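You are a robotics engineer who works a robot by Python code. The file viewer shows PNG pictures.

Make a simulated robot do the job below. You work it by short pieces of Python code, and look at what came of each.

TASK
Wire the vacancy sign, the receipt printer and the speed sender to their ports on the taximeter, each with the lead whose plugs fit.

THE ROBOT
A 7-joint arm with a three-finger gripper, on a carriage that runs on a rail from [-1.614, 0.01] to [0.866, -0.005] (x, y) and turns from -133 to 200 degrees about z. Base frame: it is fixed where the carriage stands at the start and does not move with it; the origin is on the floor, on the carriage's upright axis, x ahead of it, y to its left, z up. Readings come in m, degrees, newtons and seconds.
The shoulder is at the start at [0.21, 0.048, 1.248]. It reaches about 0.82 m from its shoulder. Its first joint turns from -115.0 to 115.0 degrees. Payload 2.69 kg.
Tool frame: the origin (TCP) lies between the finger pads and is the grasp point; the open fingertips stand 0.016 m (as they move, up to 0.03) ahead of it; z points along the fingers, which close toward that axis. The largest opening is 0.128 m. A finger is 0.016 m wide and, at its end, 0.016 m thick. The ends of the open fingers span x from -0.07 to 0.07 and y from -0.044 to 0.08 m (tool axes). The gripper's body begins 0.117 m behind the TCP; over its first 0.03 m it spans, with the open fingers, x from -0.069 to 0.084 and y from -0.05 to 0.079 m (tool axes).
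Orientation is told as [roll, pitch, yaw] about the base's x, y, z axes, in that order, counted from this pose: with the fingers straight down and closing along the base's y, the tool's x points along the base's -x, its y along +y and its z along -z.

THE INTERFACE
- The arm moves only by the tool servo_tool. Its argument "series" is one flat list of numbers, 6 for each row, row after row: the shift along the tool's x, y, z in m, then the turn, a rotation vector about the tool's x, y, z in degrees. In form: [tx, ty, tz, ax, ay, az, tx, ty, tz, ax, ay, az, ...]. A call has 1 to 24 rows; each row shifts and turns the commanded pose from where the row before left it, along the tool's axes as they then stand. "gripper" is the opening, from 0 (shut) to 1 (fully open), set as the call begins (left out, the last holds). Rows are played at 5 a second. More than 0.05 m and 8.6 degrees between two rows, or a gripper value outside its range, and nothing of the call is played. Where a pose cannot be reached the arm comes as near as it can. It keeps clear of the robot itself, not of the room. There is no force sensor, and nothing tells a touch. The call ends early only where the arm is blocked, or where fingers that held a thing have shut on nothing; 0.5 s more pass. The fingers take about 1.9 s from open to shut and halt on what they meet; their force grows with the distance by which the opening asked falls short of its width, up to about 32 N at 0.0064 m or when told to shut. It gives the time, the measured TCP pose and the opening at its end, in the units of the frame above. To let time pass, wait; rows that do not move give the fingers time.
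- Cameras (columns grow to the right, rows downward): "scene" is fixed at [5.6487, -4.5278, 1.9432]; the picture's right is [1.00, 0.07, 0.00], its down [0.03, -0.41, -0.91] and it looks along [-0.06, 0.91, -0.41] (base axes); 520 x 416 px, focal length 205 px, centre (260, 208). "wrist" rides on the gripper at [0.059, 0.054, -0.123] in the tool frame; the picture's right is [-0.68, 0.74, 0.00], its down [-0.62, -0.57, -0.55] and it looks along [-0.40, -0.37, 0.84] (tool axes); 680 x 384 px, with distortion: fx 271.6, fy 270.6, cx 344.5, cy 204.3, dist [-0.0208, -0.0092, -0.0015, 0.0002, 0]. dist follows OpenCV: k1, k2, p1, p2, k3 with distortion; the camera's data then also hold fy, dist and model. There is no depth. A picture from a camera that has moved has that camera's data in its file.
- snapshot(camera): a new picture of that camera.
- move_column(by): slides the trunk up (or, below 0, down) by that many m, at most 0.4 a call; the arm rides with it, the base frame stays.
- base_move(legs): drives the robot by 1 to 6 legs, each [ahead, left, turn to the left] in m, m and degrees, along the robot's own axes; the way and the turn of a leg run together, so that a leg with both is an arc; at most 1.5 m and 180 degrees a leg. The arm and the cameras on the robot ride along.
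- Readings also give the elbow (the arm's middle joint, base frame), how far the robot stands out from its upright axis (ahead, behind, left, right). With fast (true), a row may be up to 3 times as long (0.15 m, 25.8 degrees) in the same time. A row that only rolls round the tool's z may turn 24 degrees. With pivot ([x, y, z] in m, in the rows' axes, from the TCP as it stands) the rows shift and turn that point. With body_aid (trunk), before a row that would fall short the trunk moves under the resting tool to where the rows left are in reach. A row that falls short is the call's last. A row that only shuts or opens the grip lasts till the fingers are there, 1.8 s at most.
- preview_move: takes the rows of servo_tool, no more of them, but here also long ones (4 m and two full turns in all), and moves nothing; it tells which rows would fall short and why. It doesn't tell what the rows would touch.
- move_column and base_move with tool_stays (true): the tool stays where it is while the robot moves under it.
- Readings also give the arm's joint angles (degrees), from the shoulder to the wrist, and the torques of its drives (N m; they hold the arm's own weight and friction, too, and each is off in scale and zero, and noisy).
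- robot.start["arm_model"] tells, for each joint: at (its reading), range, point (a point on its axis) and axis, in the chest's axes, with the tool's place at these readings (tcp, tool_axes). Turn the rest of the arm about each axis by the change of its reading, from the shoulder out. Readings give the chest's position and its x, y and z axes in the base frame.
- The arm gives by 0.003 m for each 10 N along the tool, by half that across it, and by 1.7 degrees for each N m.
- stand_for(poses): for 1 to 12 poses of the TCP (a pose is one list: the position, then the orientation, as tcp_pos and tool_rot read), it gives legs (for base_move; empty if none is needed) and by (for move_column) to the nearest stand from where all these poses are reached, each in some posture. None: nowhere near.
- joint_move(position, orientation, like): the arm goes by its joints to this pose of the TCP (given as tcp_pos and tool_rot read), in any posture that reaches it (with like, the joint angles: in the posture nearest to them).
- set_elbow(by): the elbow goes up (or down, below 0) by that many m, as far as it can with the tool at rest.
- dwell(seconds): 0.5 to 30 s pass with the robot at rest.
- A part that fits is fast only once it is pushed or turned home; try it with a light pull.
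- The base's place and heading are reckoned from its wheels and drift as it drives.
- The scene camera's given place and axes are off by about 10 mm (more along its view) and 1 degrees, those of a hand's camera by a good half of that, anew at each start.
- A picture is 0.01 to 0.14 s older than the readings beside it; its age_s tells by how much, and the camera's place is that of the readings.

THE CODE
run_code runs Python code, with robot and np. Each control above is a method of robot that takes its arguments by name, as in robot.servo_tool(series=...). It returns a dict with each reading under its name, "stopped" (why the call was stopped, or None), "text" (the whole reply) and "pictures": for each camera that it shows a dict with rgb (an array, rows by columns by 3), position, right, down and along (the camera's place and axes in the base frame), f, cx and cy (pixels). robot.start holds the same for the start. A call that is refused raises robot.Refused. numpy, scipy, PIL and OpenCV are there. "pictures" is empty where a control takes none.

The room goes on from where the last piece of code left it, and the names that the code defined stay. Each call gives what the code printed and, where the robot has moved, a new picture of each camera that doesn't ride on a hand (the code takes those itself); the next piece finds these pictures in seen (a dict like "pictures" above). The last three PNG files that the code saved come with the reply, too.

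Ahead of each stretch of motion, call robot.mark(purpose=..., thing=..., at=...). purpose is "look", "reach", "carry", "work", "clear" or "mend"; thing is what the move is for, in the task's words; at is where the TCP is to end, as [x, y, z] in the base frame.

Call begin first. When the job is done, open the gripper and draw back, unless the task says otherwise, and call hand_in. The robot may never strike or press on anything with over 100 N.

Request:
begin()

```text
The code runs in /workdir/runs/start0.
time_s: 0.0
tcp_pos: [0.5266, 0.2086, 1.206]
tool_rot: [-0.1, 0.0, 0.0]
finger_gap: 0.1279
joint angles: [-17.7, -9.2, 18.2, 91.0, -24.2, 84.0, 2.6]
joint torques: [-0.66, 0.66, -10.95, -7.17, 0.17, 0.06, -0.09]
elbow: [0.3182, 0.1034, 1.5301]
trunk travel left (down, up): [-0.885, 0.105]
robot x, y, heading: [0.0006, 0.0016, -0.3]
stands out: [1.077, 1.825, 0.296, 0.219]
chest position: [-0.0002, -0.0008, 1.2682]
chest axes: [[1.0, 0.0, 0.0], [0.0, 1.0, 0.0], [0.0, 0.0, 1.0]]
at 0 s; pictures: scene
```

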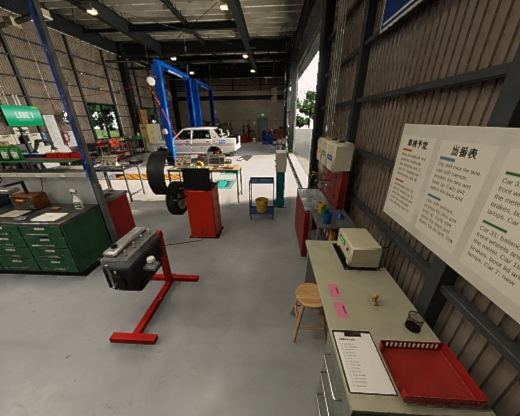

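```python
from PIL import Image
import cv2, json
s=robot.start
for k,v in s.items():
    if k!='pictures': print(k, v)
for k,p in s['pictures'].items():
    print(k,{a:b for a,b in p.items() if a!='rgb'})
w=robot.snapshot(camera='wrist')
print(w['text'])
p=w['pictures']['wrist']
print({a:b for a,b in p.items() if a!='rgb'})
Image.fromarray(p['rgb']).resize((1360,768),Image.LANCZOS).save('w0.png')
Image.fromarray(s['pictures']['scene']['rgb']).resize((1560,1248),Image.LANCZOS).save('s0.png')
```

```text
stopped None
text time_s: 0.0
tcp_pos: [0.5266, 0.2086, 1.206]
tool_rot: [-0.1, 0.0, 0.0]
finger_gap: 0.1279
joint angles: [-17.7, -9.2, 18.2, 91.0, -24.2, 84.0, 2.6]
joint torques: [-0.66, 0.66, -10.95, -7.17, 0.17, 0.06, -0.09]
elbow: [0.3182, 0.1034, 1.5301]
trunk travel left (down, up): [-0.885, 0.105]
robot x, y, heading: [0.0006, 0.0016, -0.3]
stands out: [1.077, 1.825, 0.296, 0.219]
chest position: [-0.0002, -0.0008, 1.2682]
chest axes: [[1.0, 0.0, 0.0], [0.0, 1.0, 0.0], [0.0, 0.0, 1.0]]
time_s 0.0
tcp_pos [0.5266, 0.2086, 1.206]
tool_rot [-0.1, 0.0, 0.0]
finger_gap 0.1279
joint angles [-17.7, -9.2, 18.2, 91.0, -24.2, 84.0, 2.6]
joint torques [-0.66, 0.66, -10.95, -7.17, 0.17, 0.06, -0.09]
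elbow [0.3182, 0.1034, 1.5301]
trunk travel left (down, up) [-0.885, 0.105]
robot x, y, heading [0.0006, 0.0016, -0.3]
stands out [1.077, 1.825, 0.296, 0.219]
chest position [-0.0002, -0.0008, 1.2682]
chest axes [[1.0, 0.0, 0.0], [0.0, 1.0, 0.0], [0.0, 0.0, 1.0]]
arm_model {'at': [-17.69, -9.15, 18.2, 91.01, -24.21, 83.96, 2.63], 'range': [[-112.0, 112.0], [-135.0, 135.0], [-18.0, 155.0], [2.0, 147.0], [-164.0, 164.0], [-164.0, 164.0], [-172.0, 172.0]], 'point': [[0.06, 0.0, -0.1], [0.2096, 0.0477, -0.02], [0.2096, 0.0477, 0.0], [0.3194, 0.1033, 0.2619], [0.3925, 0.1403, 0.2705], [0.5261, 0.2079, 0.2184], [0.5261, 0.2079, 0.1484]], 'axis': [[0.0, 0.0, -1.0], [0.0, 0.0, -1.0], [-0.4515, 0.8923, 0.0], [-0.4515, 0.8923, 0.0], [0.8426, 0.4264, -0.329], [-0.0394, 0.8652, -0.4999], [0.0, 0.0003, -1.0]], 'slides': [False, False, False, False, False, False, False], 'tcp': [0.5261, 0.2079, -0.0616], 'tool_axes': [[-1.0, 0.0003, 0.0], [0.0003, 1.0, 0.0003], [0.0, 0.0003, -1.0]]}
scene {'position': array([ 5.6487, -4.5278,  1.9432]), 'right': array([0.9979, 0.0651, 0.    ]), 'down': array([ 0.0265, -0.4057, -0.9136]), 'along': array([-0.0595,  0.9117, -0.4066]), 'f': 204.8, 'cx': 260.0, 'cy': 208.0, 'age_s': 0.107}
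wrist {'position': array([0.4671, 0.261 , 1.3286]), 'right': array([0.6775, 0.7355, 0.0014]), 'down': array([ 0.615 , -0.5674,  0.5476]), 'along': array([ 0.4036, -0.3701, -0.8367]), 'f': 271.6, 'cx': 344.5, 'cy': 204.3, 'fy': 270.6, 'dist': array([-0.0208, -0.0092, -0.0015,  0.0002,  0.    ]), 'model': 'radial', 'age_s': 0.102}
taken
{'position': array([0.4671, 0.261 , 1.3286]), 'right': array([0.6775, 0.7355, 0.0014]), 'down': array([ 0.615 , -0.5674,  0.5476]), 'along': array([ 0.4036, -0.3701, -0.8367]), 'f': 271.6, 'cx': 344.5, 'cy': 204.3, 'fy': 270.6, 'dist': array([-0.0208, -0.0092, -0.0015,  0.0002,  0.    ]), 'model': 'radial', 'age_s': 0.102}
at 0 s; pictures: w0.png, s0.png
```

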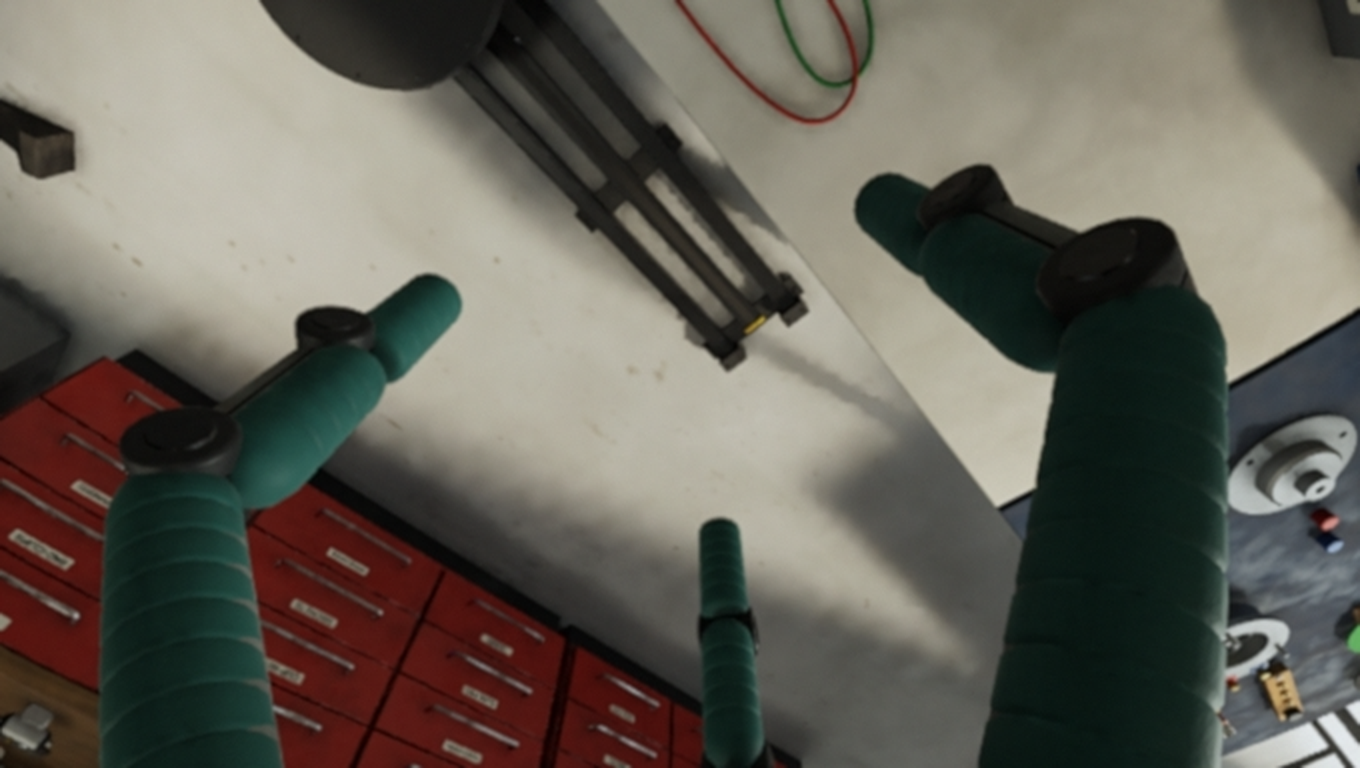

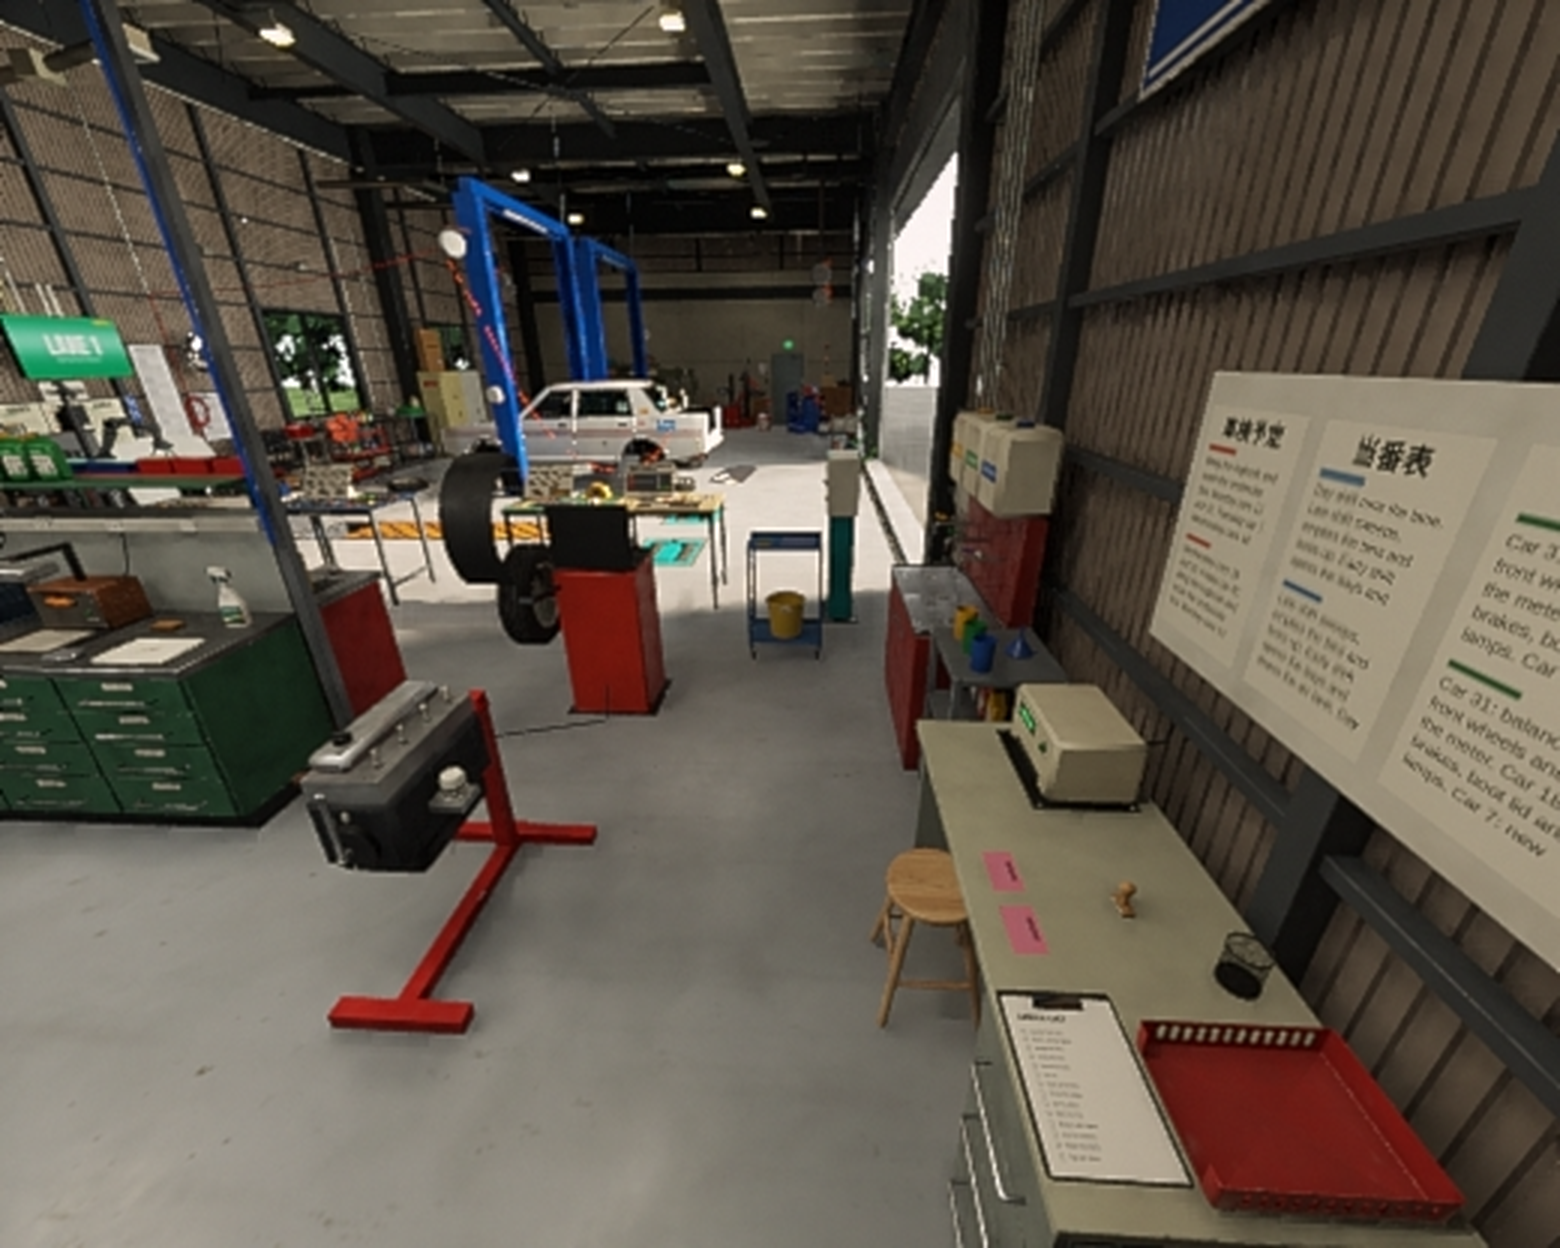

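```python
from scipy.spatial.transform import Rotation as Rot
R0=np.array([[-1,0,0],[0,1,0],[0,0,-1.]])  # columns: tool axes in base at rpy=0
def rpy2R(r): return Rot.from_euler('xyz',r,degrees=True).as_matrix()@R0
def R2rpy(R): return Rot.from_matrix(R@R0.T).as_euler('xyz',degrees=True)
def KD(p):
    K=np.array([[p['f'],0,p['cx']],[0,p.get('fy',p['f']),p['cy']],[0,0,1.]])
    return K,np.array(p.get('dist',np.zeros(5)),float)
def camR(p): return np.array([p['right'],p['down'],p['along']]).T
def ray(p,u,v):
    K,D=KD(p)
    x=cv2.undistortPoints(np.array([[[u,v]]],float),K,D)[0,0]
    d=camR(p)@np.array([x[0],x[1],1.]); return d/np.linalg.norm(d)
def onz(p,u,v,z):
    d=ray(p,u,v); o=np.array(p['position']); return o+d*(z-o[2])/d[2]
def proj(p,P):
    P=np.atleast_2d(np.array(P,float)); K,D=KD(p)
    Q=(P-np.array(p['position']))@camR(p)
    uv=cv2.projectPoints(Q,np.zeros(3),np.zeros(3),K,D)[0][:,0]
    return uv
def tri(obs):
    A=np.zeros((3,3));b=np.zeros(3)
    for p,u,v in obs:
        d=ray(p,u,v);M=np.eye(3)-np.outer(d,d);A+=M;b+=M@np.array(p['position'])
    X=np.linalg.solve(A,b)
    return X,[np.round(proj(p,X)[0]-[u,v],1) for p,u,v in obs]
pics={'w0':p}
for z in (0.7,0.8,0.9):
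    print(z,[np.round(onz(p,u/2,v/2,z),3) for u,v in [(600,0),(1000,510),(1230,385),(1360,310),(810,122),(1335,55)]])
print([np.round(onz(p,u/2,v/2,0),3) for u,v in [(760,325),(135,352),(570,630)]])
Image.fromarray(s['pictures']['scene']['rgb'][100:200,0:130]).resize((1300,1000),Image.BICUBIC).save('s0.png')
Rt=rpy2R(s['tool_rot'])
print(Rt.T@(p['position']-np.array(s['tcp_pos'])), Rt.T@camR(p))
```

```text
0.7 [array([0.377, 0.232, 0.7  ]), array([1.25 , 0.216, 0.7  ]), array([1.253, 0.562, 0.7  ]), array([1.257, 0.736, 0.7  ]), array([0.594, 0.315, 0.7  ]), array([0.902, 0.77 , 0.7  ])]
0.8 [array([0.392, 0.236, 0.8  ]), array([1.125, 0.223, 0.8  ]), array([1.128, 0.514, 0.8  ]), array([1.131, 0.661, 0.8  ]), array([0.574, 0.306, 0.8  ]), array([0.833, 0.689, 0.8  ])]
0.9 [array([0.406, 0.241, 0.9  ]), array([1.001, 0.23 , 0.9  ]), array([1.003, 0.466, 0.9  ]), array([1.005, 0.585, 0.9  ]), array([0.554, 0.298, 0.9  ]), array([0.764, 0.608, 0.9  ])]
[array([ 1.04 , -0.008,  0.   ]), array([-0.094, -1.35 ,  0.   ]), array([ 1.57 , -1.404,  0.   ])]
[ 0.0595      0.05218594 -0.12269127] [[-0.6775     -0.615      -0.4036    ]
 [ 0.73549644 -0.56835488 -0.36863912]
 [-0.00268369 -0.54660887  0.83734467]]
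at 0 s; pictures: s0.png
```

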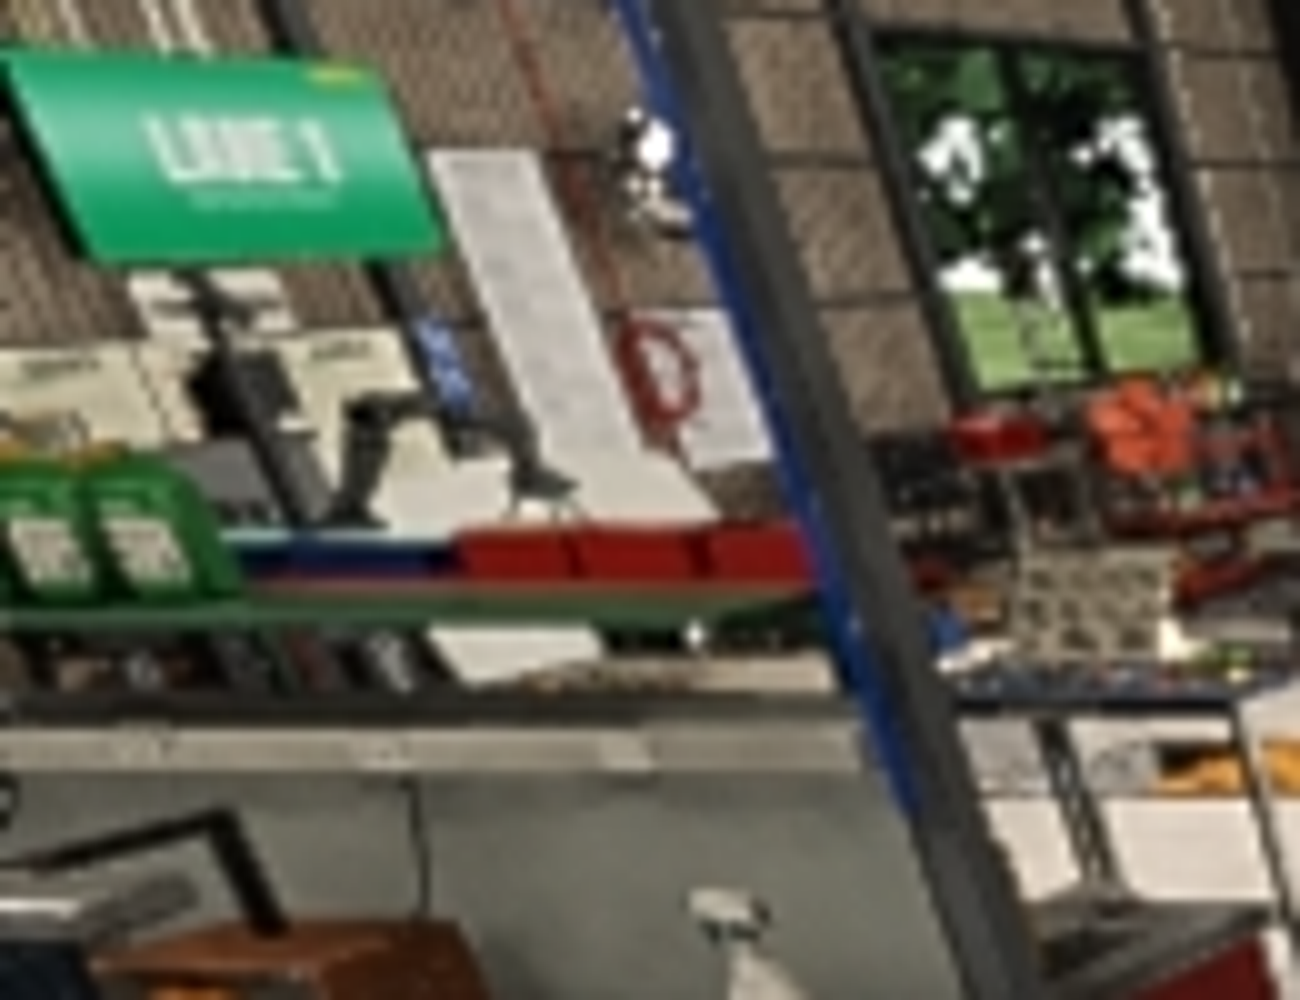

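```python
from scipy.spatial.transform import Slerp
from scipy.optimize import least_squares
import pickle
AM=s['arm_model']
CAM_T=Rt.T@(p['position']-np.array(s['tcp_pos'])); CAM_R=Rt.T@camR(p)
def fk(q,full=False):
    R=np.eye(3);t=np.zeros(3);pts=[]
    for i in range(7):
        a=np.array(AM['axis'][i]);a=a/np.linalg.norm(a);c=np.array(AM['point'][i])
        pts.append(R@c+t)
        Ri=Rot.from_rotvec(a*np.radians(q[i]-AM['at'][i])).as_matrix()
        t=R@(c-Ri@c)+t;R=R@Ri
    P=R@np.array(AM['tcp'])+t;Rr=R@np.array(AM['tool_axes']).T
    return (P,Rr,pts) if full else (P,Rr)
st=dict(s)
def upd(r,show=True):
    global st
    st={k:v for k,v in r.items() if k!='pictures'}
    if show: print({k:st[k] for k in ('stopped','time_s','tcp_pos','tool_rot','finger_gap','joint angles','joint torques','chest position') if k in st})
    if r.get('stopped'): print(r['text'])
    return r
def cur(): return np.array(st['tcp_pos']),rpy2R(st['tool_rot'])
def rows_between(P0,R0_,P1,R1,step=0.04,ang=7.5,n=None):
    a=np.degrees(np.linalg.norm(Rot.from_matrix(R0_.T@R1).as_rotvec()))
    if n is None: n=int(max(1,np.ceil(np.linalg.norm(P1-P0)/step-1e-6),np.ceil(a/ang)))
    sl=Slerp([0,1],Rot.from_matrix([R0_,R1]))
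    return [(P0+(P1-P0)*(i+1)/n,sl((i+1)/n).as_matrix()) for i in range(n)]
def to_series(poses,P0,R0_):
    out=[]
    for P,R in poses:
        out.append(list(R0_.T@(P-P0))+list(np.degrees(Rot.from_matrix(R0_.T@R).as_rotvec())))
        P0,R0_=P,R
    return out
def plan(wps,step=0.04,ang=7.5,start=None):
    P0,Ra=start or cur();poses=[];Pc,Rc=P0,Ra
    for w_ in wps:
        P=np.array(w_[0],float);R=w_[1] if w_[1] is not None else Rc
        poses+=rows_between(Pc,Rc,P,R,w_[2] if len(w_)>2 else step,ang);Pc,Rc=P,R
    return to_series(poses,P0,Ra)
def flat(rows): return [float(x) for r in rows for x in r]
def snap(name,scale=2):
    w=robot.snapshot(camera='wrist');p=w['pictures']['wrist'];p['tcp']=np.array(st['tcp_pos']);p['rot']=np.array(st['tool_rot']);p['gap']=st['finger_gap'];pics[name]=p
    if scale: Image.fromarray(p['rgb']).resize((680*scale,384*scale),Image.LANCZOS).save(name+'.png')
    return p
Rl=Rot.from_euler('x',42,degrees=True).as_matrix()@rpy2R([0,0,-47.3])
print(R2rpy(Rl),Rl@CAM_R, Rl@CAM_T)
rows=plan([([0.36,0.36,1.30],Rl)])
print(len(rows));print(robot.preview_move(series=flat(rows))['text'])
```

```text
[ 31.40897812  29.45592228 -38.84582563] [[ 9.99980242e-01 -6.24097814e-04  2.78697308e-03]
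 [-1.14222868e-03 -9.88068020e-01  1.54084253e-01]
 [ 2.58278958e-03 -1.54125660e-01 -9.88020311e-01]] [-0.00199829 -0.02330048  0.14411754]
9
every row is in reach
at 0 s; pictures: scene
```

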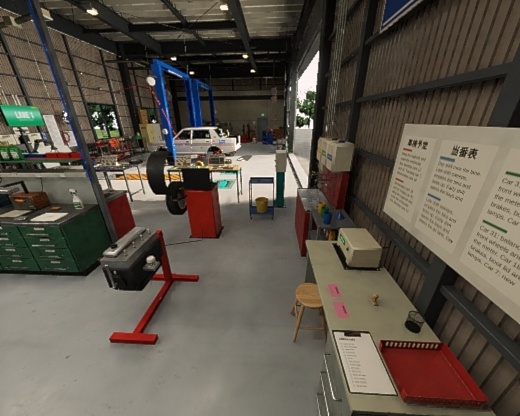

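```python
def go(wps,gripper=None,step=0.04,ang=7.5,show=True,**kw):
    rows=plan(wps,step,ang)
    r=None
    for i in range(0,len(rows),24):
        a=dict(series=flat(rows[i:i+24]),**kw)
        if gripper is not None and i==0: a['gripper']=gripper
        r=upd(robot.servo_tool(**a),show)
        if r['stopped']: break
    return r
robot.mark(purpose='look',thing='taximeter, devices and leads on the table',at=[0.40,0.34,1.25])
r=go([([0.40,0.34,1.25],Rl)])
print(r['text'], list(r['pictures']))
p=snap('w1')
```

```text
{'stopped': None, 'time_s': 2.3, 'tcp_pos': [0.4005, 0.3383, 1.2492], 'tool_rot': [31.6, 29.6, -38.7], 'finger_gap': 0.1279, 'joint angles': [-23.5, -0.6, -6.7, 130.4, 37.3, 58.7, 22.6], 'joint torques': [-0.35, 0.21, -5.17, -7.65, 1.03, 0.63, -0.17], 'chest position': [-0.0005, -0.0011, 1.2682]}
time_s: 2.3
tcp_pos: [0.4005, 0.3383, 1.2492]
tool_rot: [31.6, 29.6, -38.7]
finger_gap: 0.1279
joint angles: [-23.5, -0.6, -6.7, 130.4, 37.3, 58.7, 22.6]
joint torques: [-0.35, 0.21, -5.17, -7.65, 1.03, 0.63, -0.17]
elbow: [0.2074, 0.063, 1.5556]
joints allow a turn about the tool's z of: [160.0, -220.0]
trunk travel left (down, up): [-0.885, 0.105]
robot x, y, heading: [0.0006, 0.0016, -0.3]
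stands out: [1.077, 1.825, 0.393, 0.219]
chest position: [-0.0005, -0.0011, 1.2682]
chest axes: [[1.0, 0.0, 0.0002], [0.0, 1.0, 0.0002], [-0.0002, -0.0002, 1.0]] []
at 2 s; pictures: scene, w1.png
```

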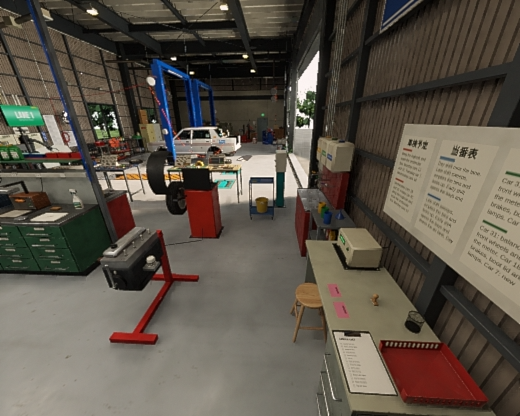

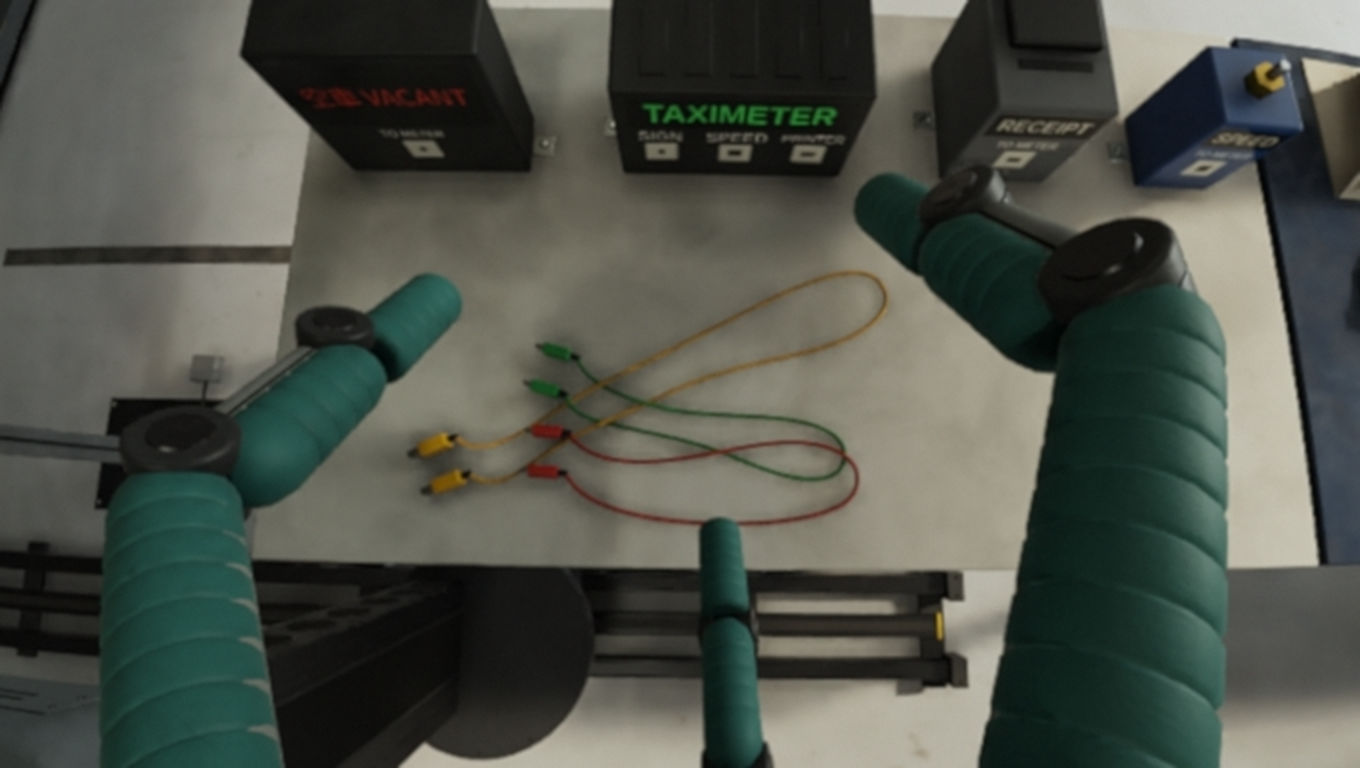

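```python
def crop(name,box,sc=8,out='c.png',grid=True,gamma=1.0):
    from PIL import ImageDraw
    a=pics[name]['rgb'] if isinstance(name,str) else name
    x0,y0,x1,y1=box
    a=(255*(a[y0:y1,x0:x1]/255.)**gamma).clip(0,255).astype(np.uint8)
    im=Image.fromarray(a).resize(((x1-x0)*sc,(y1-y0)*sc),Image.BICUBIC)
    if grid:
        d=ImageDraw.Draw(im);g=10 if sc>=6 else 20
        for x in range((x0//g+1)*g,x1,g):
            X=(x-x0+.5)*sc;d.line([X,0,X,8],fill='cyan');d.text((X+2,8),str(x),fill='cyan')
        for y in range((y0//g+1)*g,y1,g):
            Y=(y-y0+.5)*sc;d.line([0,Y,8,Y],fill='cyan');d.text((10,Y-5),str(y),fill='cyan')
    if out: im.save(out)
    return im
crop('w1',(195,160,315,260),10,'c1.png')
crop('w1',(300,45,440,95),10,'c2.png')
a=crop('w1',(180,55,250,95),10,None);b=crop('w1',(480,55,640,100),10,None)
im=Image.new('RGB',(1600,850));im.paste(a,(0,0));im.paste(b,(0,400));im.save('c3.png')
w0,w1=pics['w0'],pics['w1']
print(tri([(w0,853/2,78/2),(w1,845/2,453/2)]))
print(tri([(w0,1000/2,510/2),(w1,1319/2,565/2)]))
print(tri([(w0,1335/2,57/2),(w1,940/2,180/2)]))
```

```text
(array([0.57752097, 0.35846871, 0.77641352]), [array([1.3, 0.1]), array([-0.7,  0.7])])
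(array([1.12748295, 0.22476559, 0.7919284 ]), [array([-0.4, -2. ]), array([3. , 1.1])])
(array([0.52714095, 0.3998923 , 1.20105845]), [array([ -6.5, -73.1]), array([41.7, 42.5])])
at 2 s; pictures: c1.png, c2.png, c3.png
```

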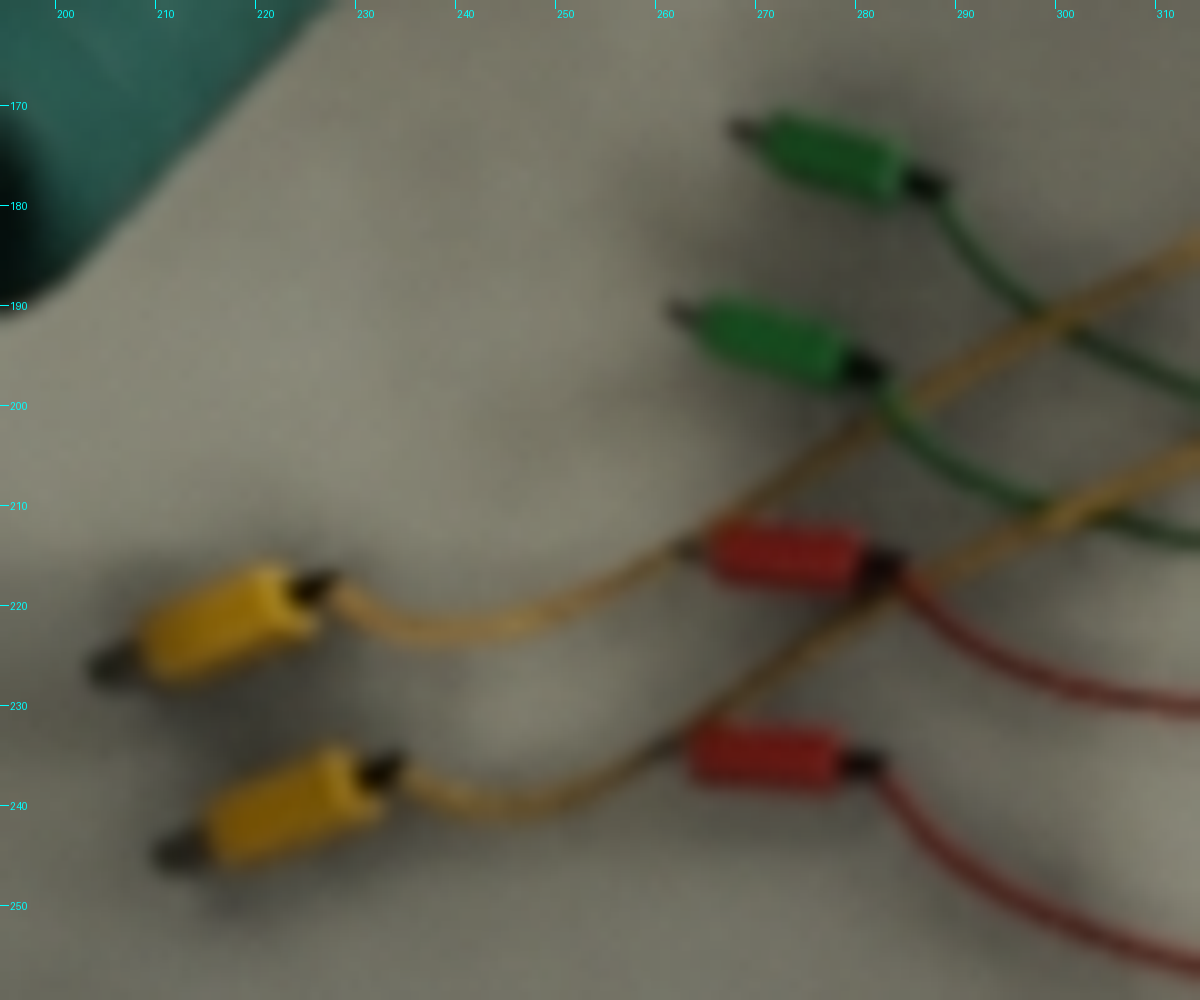

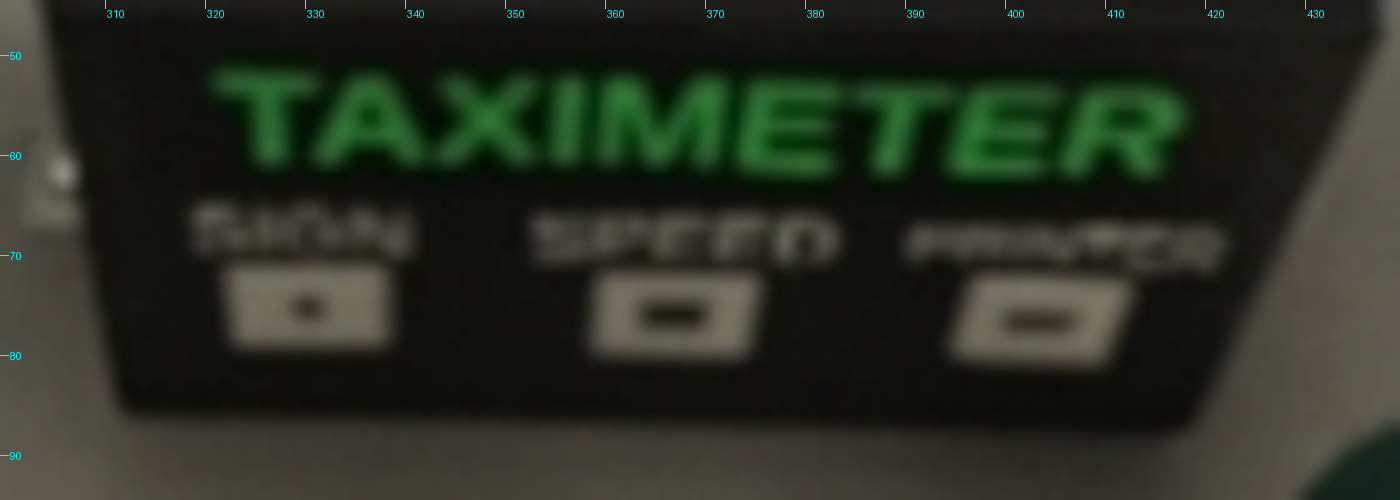

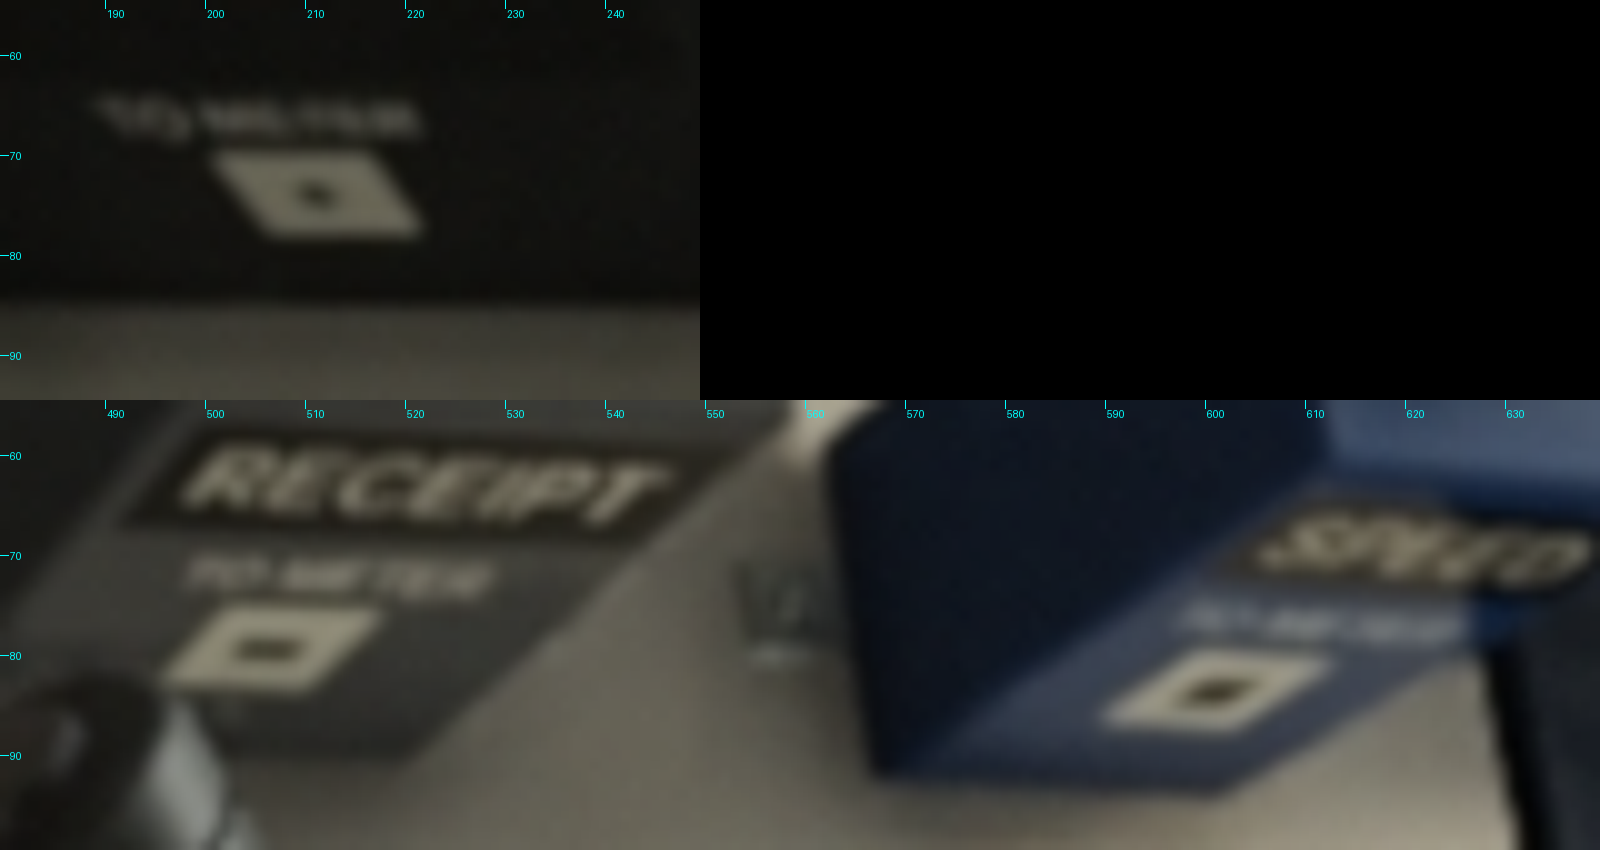

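```python
zt=0.775
def ony(p,u,v,y):
    d=ray(p,u,v); o=np.array(p['position']); return o+d*(y-o[1])/d[1]
for n,(u,v) in dict(g1=(277.5,175.3),g1tip=(267,172),g1back=(289,178.5),g2=(271.5,193.8),r1=(273,215),r2=(271,235),r2f=(263.5,234.5),r2b=(278.5,235.6),y1=(217,222),y1tip=(203.5,227),y2=(223.5,240.5),yloop=(443,148),gloop=(423,228),rloop=(429,240)).items(): print(n,np.round(onz(w1,u,v,zt+0.007),4))
for n,(u,v) in dict(vL=(177,85),vR=(265,85),tL=(311.5,86),tR=(418.5,88),rL=(473,90),rR=(520,91),sL=(567,92),sR=(601,94),edgeL=(130,281),edgeR=(659,283),eL=(150,100)).items(): print(n,np.round(onz(w1,u,v,zt),4))
for n,(u,v) in dict(vac=(211,73.8),sign=(330.2,75.2),speed=(366.7,76),prn=(403.3,76.7),rec=(506.4,79.4),spd=(601.3,83.5),top=(370,47),vtop=(180,27),rtop=(530,54),stop=(630,63)).items(): print(n,np.round(ony(w1,u,v,0.70),4))
```

```text
g1 [0.2457 0.4783 0.782 ]
g1tip [0.2209 0.4862 0.782 ]
g1back [0.2727 0.4707 0.782 ]
g2 [0.2336 0.4344 0.782 ]
r1 [0.2391 0.3852 0.782 ]
r2 [0.2365 0.3399 0.782 ]
r2f [0.2195 0.3409 0.782 ]
r2b [0.2534 0.3386 0.782 ]
y1 [0.1123 0.3687 0.782 ]
y1tip [0.0822 0.3572 0.782 ]
y2 [0.13  0.327 0.782]
yloop [0.6345 0.5461 0.782 ]
gloop [0.5786 0.3562 0.782 ]
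rloop [0.591  0.3292 0.782 ]
vL [-0.0201  0.7146  0.775 ]
vR [0.2028 0.7127 0.775 ]
tL [0.3188 0.7099 0.775 ]
tR [0.5851 0.7057 0.775 ]
rL [0.722  0.7018 0.775 ]
rR [0.8422 0.7012 0.775 ]
sL [0.9662 0.7015 0.775 ]
sR [1.0589 0.6991 0.775 ]
edgeL [-0.0809  0.2344  0.775 ]
edgeR [1.1383 0.224  0.775 ]
eL [-0.0849  0.6744  0.775 ]
vac [0.0988 0.7    0.8392]
sign [0.3682 0.7    0.8327]
speed [0.4514 0.7    0.8302]
prn [0.5354 0.7    0.8285]
rec [0.7784 0.7    0.8234]
spd [1.0186 0.7    0.8184]
top [0.4502 0.7    0.922 ]
vtop [0.1068 0.7    0.9745]
rtop [0.7767 0.7    0.9099]
stop [1.0128 0.7    0.8971]
at 2 s; pictures: none, as the robot has not moved
```

```python
tc=dict(w1);tc['position']=CAM_T;tc['right'],tc['down'],tc['along']=CAM_R.T
def onplane(p,u,v,n,c):
    d=ray(p,u,v);o=np.array(p['position']);n=np.array(n);return o+d*(c-o@n)/(d@n)
for ang,pts in ((90,dict(tip=(885,205,0),dj=(958,190,.009),pj=(1095,250,.013),base=(1100,760,0),baseL=(980,765,0),baseR=(1222,765,0),pjR=(1225,350,0),pjL=(1060,350,0))),(-30,dict(tip=(433,300,0),dj=(333,320,.009),pj=(180,432,.013),base=(190,760,0))),(210,dict(tip=(719,535,0),dj=(727,625,0),pj=(735,765,0)))):
    e=np.array([np.cos(np.radians(ang)),np.sin(np.radians(ang)),0]);n=np.array([-e[1],e[0],0]);n*=np.sign(n@CAM_T)
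    for k,(u,v,c) in pts.items():
        X=onplane(tc,u/2,v/2,n,c);print(ang,k,round(X@e,4),round(X[2],4))
    print(proj(tc,e*0.072+[0,0,0.008])*2)
print(proj(tc,[0,0,0]),proj(tc,[0,0,0.022]))
R1_=rpy2R(w1['rot']);print(R1_.T@(w1['position']-w1['tcp']),R1_.T@camR(w1))
crop('w1',(410,70,630,230),6,'c1.png',gamma=0.6);crop('w1',(40,120,260,280),6,'c2.png',gamma=0.6)
```

```text
90 tip 0.0683 0.0261
90 dj 0.0758 -0.014
90 pj 0.0749 -0.0596
90 base 0.0444 -0.1021
90 baseL 0.0347 -0.0993
90 baseR 0.0521 -0.1052
90 pjR 0.0779 -0.0708
90 pjL 0.0671 -0.0565
[[922.37871499 211.78380768]]
-30 tip 0.0759 0.0191
-30 dj 0.0826 -0.0183
-30 pj 0.0799 -0.063
-30 base 0.0579 -0.097
[[431.41580756 320.20290337]]
210 tip 0.0291 -0.02
210 dj 0.0324 -0.0453
210 pj 0.0303 -0.0763
[[738.17371265 559.96845566]]
[[347.47567012 202.7957223 ]] [[347.04527696 183.16692997]]
[ 0.05893145  0.05296158 -0.12377163] [[-0.6761842  -0.61534461 -0.40530594]
 [ 0.73673816 -0.56614883 -0.36954131]
 [-0.0020734  -0.54847265  0.83616185]]
at 2 s; pictures: c1.png, c2.png
```

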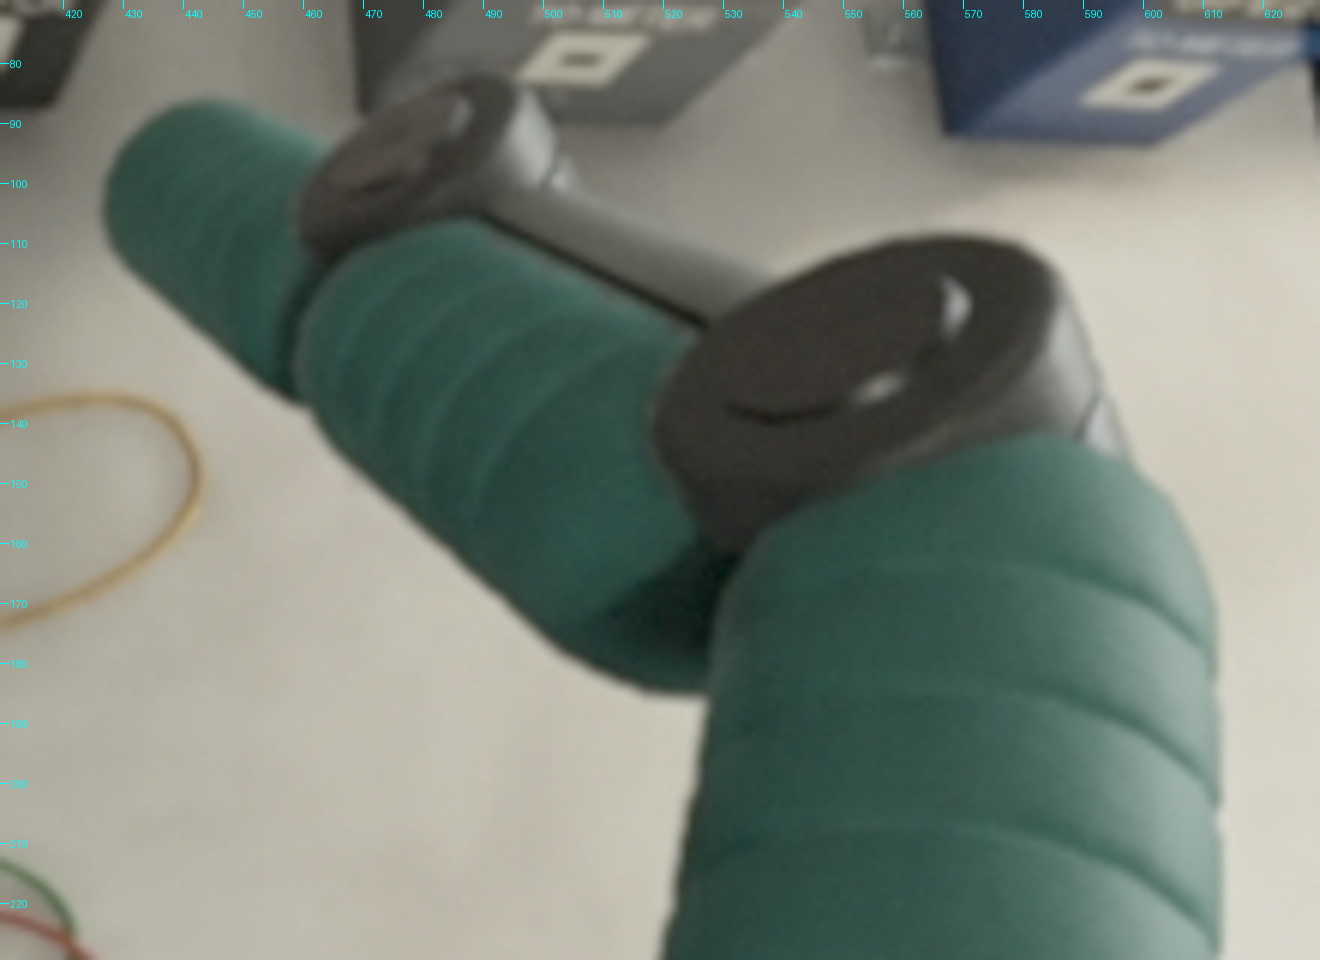

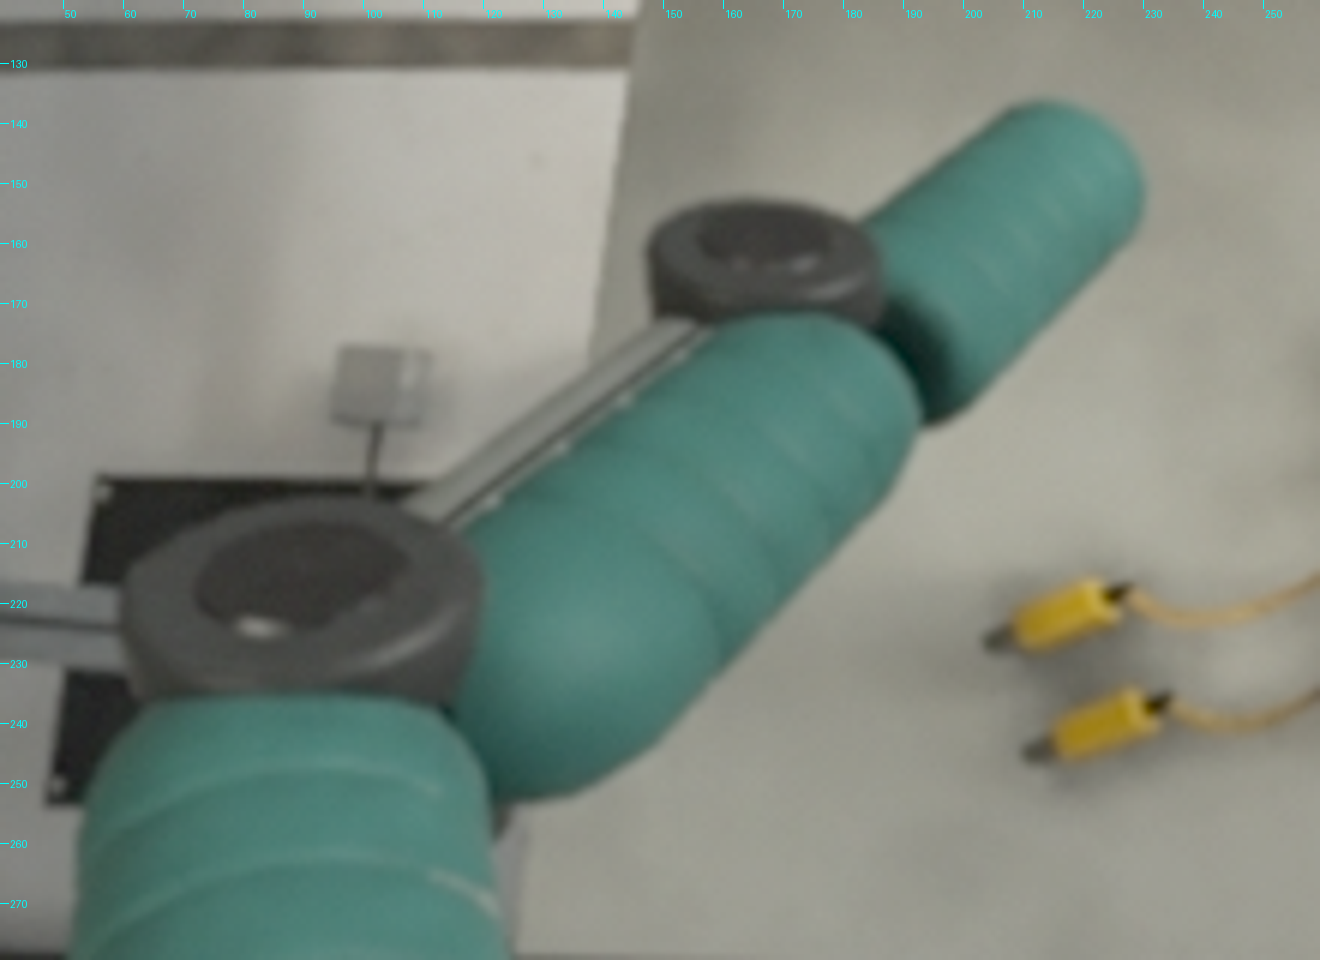

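```python
FA=np.radians(-30);E_T=np.array([np.cos(FA),np.sin(FA),0]);Z_T=np.array([0,0,1.]);N_T=np.cross(Z_T,E_T)
def Rg(head,th,roll=0):
    h=np.radians(head);t=np.radians(th)
    f=np.array([np.cos(h),np.sin(h),0]);u=np.array([0,0,1.])
    z=np.sin(t)*f-np.cos(t)*u;e=np.cos(t)*f+np.sin(t)*u
    R=np.array([e,np.cross(z,e),z]).T@np.array([E_T,N_T,Z_T])
    return Rot.from_rotvec(f*np.radians(roll)).as_matrix()@R
lo=np.array(AM['range'])[:,0];hi=np.array(AM['range'])[:,1]
def ik(P,R,chest,q0):
    def f(q):
        p_,r_=fk(q);return np.r_[(p_+chest-P)*1000,np.degrees(Rot.from_matrix(r_.T@R).as_rotvec())*3,(q-q0)*0.003]
    o=least_squares(f,np.clip(q0,lo+.1,hi-.1),bounds=(lo,hi));return np.round(o.x,0),round(np.linalg.norm(o.fun[:6]),1)
q0=np.array(st['joint angles'])
T={'r2':([0.245,0.34,0.80],Rg(176,30)),'r2up':([0.28,0.34,0.93],Rg(176,30)),'y1':([0.12,0.37,0.80],Rg(200,30)),'g1':([0.255,0.475,0.80],Rg(163,30))}
for n,x in dict(vac=.1,sign=.368,speed=.451,prn=.535,rec=.778,spd=1.02).items(): T[n]=([x,0.675,0.845],Rg(90,30))
for bx in (0,0.2,0.35,0.6):
  for cz in (1.268,1.1):
    print(bx,cz)
    for n,(P,R) in T.items(): print('  ',n,*ik(np.array(P),R,np.array([bx,0,cz]),q0))
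print(robot.stand_for(poses=[list(T[n][0])+list(R2rpy(T[n][1])) for n in T if n!='spd'])['text'])
print(robot.stand_for(poses=[list(T[n][0])+list(R2rpy(T[n][1])) for n in T])['text'])
```

```text
0 1.268
   r2 [-40.  -8.  81. 103.  50.  32.  15.] 0.0
   r2up [-37.  -8.  57. 114.  28.  43.  31.] 0.0
   y1 [-53. -19.  81. 103.  49.  32.  15.] 0.0
   g1 [-48.  -7.  85.  78.  39.  44.  44.] 0.0
   vac [-93.  10.  76.  89. 162.  18.  33.] 0.0
   sign [-61.   2.  87.  55.  47.  22. 127.] 0.0
   speed [-54.   0. 103.  16.  17.  44. 144.] 7.6
   prn [-50.   0. 104.  16.  22.  36. 139.] 40.6
   rec [-40.  -0. 104.  16.  39.  18. 126.] 166.1
   spd [-33.  -0. 102.  16.  57.  10. 107.] 328.2
0 1.1
   r2 [-39. -10.  48. 123.  32.  42.  31.] 0.0
   r2up [-37.  -8.  28. 115.   6.  71.  42.] 0.0
   y1 [-53. -18.  48. 123.  30.  42.  31.] 0.0
   g1 [-47.  -8.  55.  99.  29.  52.  53.] 0.0
   vac [-85.  -2.  47. 103.  89.   2. 116.] 0.0
   sign [-64.   5.  59.  73.  28.  30. 141.] 0.0
   speed [-56.   3.  70.  47.  15.  48. 143.] 0.0
   prn [-49.   0.  85.  16.   7.  62. 143.] 18.9
   rec [-39.   0.  91.  16.  24.  31. 136.] 132.4
   spd [-33.   0.  93.  16.  42.  14. 123.] 290.1
0.2 1.268
   r2 [-38. -52.  82. 120. 114.  44. -19.] 0.0
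   r2up [-38. -44.  54. 138.  97.  36.  -4.] 0.0
   y1 [-60. -47.  81. 106.  91.  35.   6.] 0.0
   g1 [-61. -20.  81. 104.  97.  36.  10.] 0.0
   vac [-75. -43.  82.  69. 102. -16. 140.] 0.0
   sign [-87.  12.  77.  86. 143.  16.  45.] 0.0
   speed [-71.   1.  79.  78. 116.  13.  69.] 0.0
   prn [-63.   0.  84.  64.  64.  17. 114.] 0.0
   rec [-48.   0. 104.  16.  25.  32. 137.] 59.5
   spd [-39.  -0. 104.  16.  42.  16. 123.] 192.0
0.2 1.1
   r2 [-46. -39.  45. 146.  99.  37.  -1.] 0.0
   r2up [-56. -13.  11. 146.  34.  48.  51.] 0.0
   y1 [-71. -31.  46. 132.  69.  35.  26.] 0.0
   g1 [-63. -15.  47. 125.  74.  35.  36.] 0.0
   vac [-101.   -8.   50.   96.  125.  -13.  107.] 0.0
   sign [-81.   3.  48. 100.  67.   8. 129.] 0.0
   speed [-74.   5.  51.  93.  49.  15. 136.] 0.0
   prn [-67.   6.  56.  80.  34.  25. 140.] 0.0
   rec [-47.   0.  86.  16.  10.  56. 142.] 35.9
   spd [-38.   0.  91.  16.  27.  27. 134.] 156.8
0.35 1.268
   r2 [-65. -50.  84. 125. 130.  59. -19.] 0.0
   r2up [-57. -54.  55. 144. 124.  48.  -9.] 0.0
   y1 [-81. -44.  81.  99.  97.  35.  19.] 0.0
   g1 [-75. -28.  81. 108. 120.  41.   7.] 0.0
   vac [-112.  -11.   87.   53.  136.  -24.  114.] 0.0
   sign [-112.   25.   77.   86.  164.   14.   36.] 3.2
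   speed [-93.  10.  76.  89. 161.  18.  33.] 0.0
   prn [-85.  11.  77.  84. 138.  15.  49.] 0.0
   rec [-56.   1. 100.  21.  18.  42. 144.] 0.0
   spd [-44.   0. 105.  16.  32.  25. 132.] 104.9
0.35 1.1
   r2 [-63. -54.  45. 147. 124.  44.   1.] 0.0
   r2up [-59. -52.  11. 147.  65.  33.  68.] 0.0
   y1 [-88. -35.  48. 123.  77.  34.  40.] 0.0
   g1 [-78. -23.  47. 129. 102.  33.  30.] 0.0
   vac [-112.  -11.   60.   72.  152.  -32.  100.] 0.0
   sign [-83. -17.  47. 102. 106.  -6. 115.] 0.0
   speed [-85.  -1.  47. 103.  89.   2. 117.] 0.0
   prn [-79.   4.  48.  99.  63.   9. 131.] 0.0
   rec [-58.   4.  66.  56.  19.  42. 143.] 0.0
   spd [-43.   0.  88.  16.  16.  44. 139.] 76.4
0.6 1.268
   r2 [-107.  -35.   81.  107.  141.   43.   12.] 0.0
   r2up [-102.  -37.   54.  130.  137.   39.   16.] 0.0
   y1 [-112.  -30.   93.   53.   50.   35.   92.] 0.0
   g1 [-104.  -26.   84.   86.  126.   25.   39.] 0.0
   vac [-112.  -27.  104.   16.  150.  -29.  111.] 89.4
   sign [-112.   -9.   85.   59.  127.  -20.  120.] 0.0
   speed [-89. -31.  82.  69. 104. -17. 140.] 0.0
   prn [-112.   12.   78.   81.   52.  -10.  172.] 8.1
   rec [-86.  12.  77.  85. 140.  16.  47.] 0.0
   spd [-57.   2.  96.  31.  24.  36. 141.] 0.0
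0.6 1.1
   r2 [-106.  -36.   47.  127.  132.   29.   31.] 0.0
   r2up [-112.  -23.   18.  135.   73.   23.   89.] 0.0
   y1 [-112.  -30.   62.   79.   42.   38.   99.] 0.0
   g1 [-104.  -26.   52.  106.  101.   19.   69.] 0.0
   vac [-112.  -29.   87.   16.  164.  -50.  106.] 63.3
   sign [-111.  -10.   58.   76.  149.  -29.  100.] 0.0
   speed [-104.   -9.   52.   90.  135.  -18.  104.] 0.0
   prn [-97.  -8.  48.  99. 118. -10. 110.] 0.0
   rec [-80.   3.  48. 100.  64.   8. 130.] 0.0
   spd [-59.   4.  65.  59.  20.  40. 143.] 0.0
legs: [[0.53, -0.0032, 0.0], [0.0, 0.0, 90.0]]
by: -0.3
legs: None
by: None
at 2 s; pictures: scene
```

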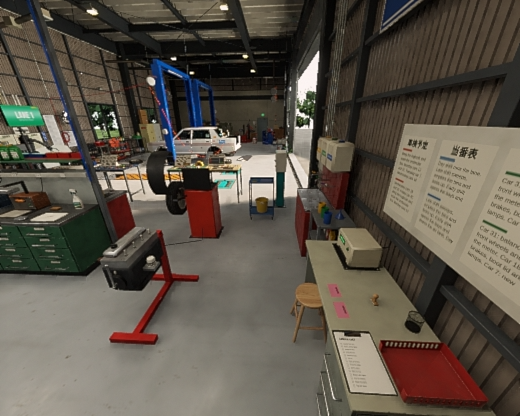

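```python
robot.mark(purpose='reach',thing='red lead, first plug',at=[0.40,0.34,1.10])
upd(robot.move_column(by=-0.15))
p=snap('w2')
```

```text
{'stopped': None, 'time_s': 4.6, 'tcp_pos': [0.3996, 0.3372, 1.1015], 'tool_rot': [31.6, 29.6, -38.6], 'finger_gap': 0.1279, 'joint angles': [-23.6, -0.3, -6.8, 130.0, 36.5, 59.4, 22.8], 'joint torques': [-0.67, 0.41, -5.03, -6.8, 1.22, 0.48, -0.16], 'chest position': [0.0004, -0.001, 1.1155]}
at 5 s; pictures: scene, w2.png
```

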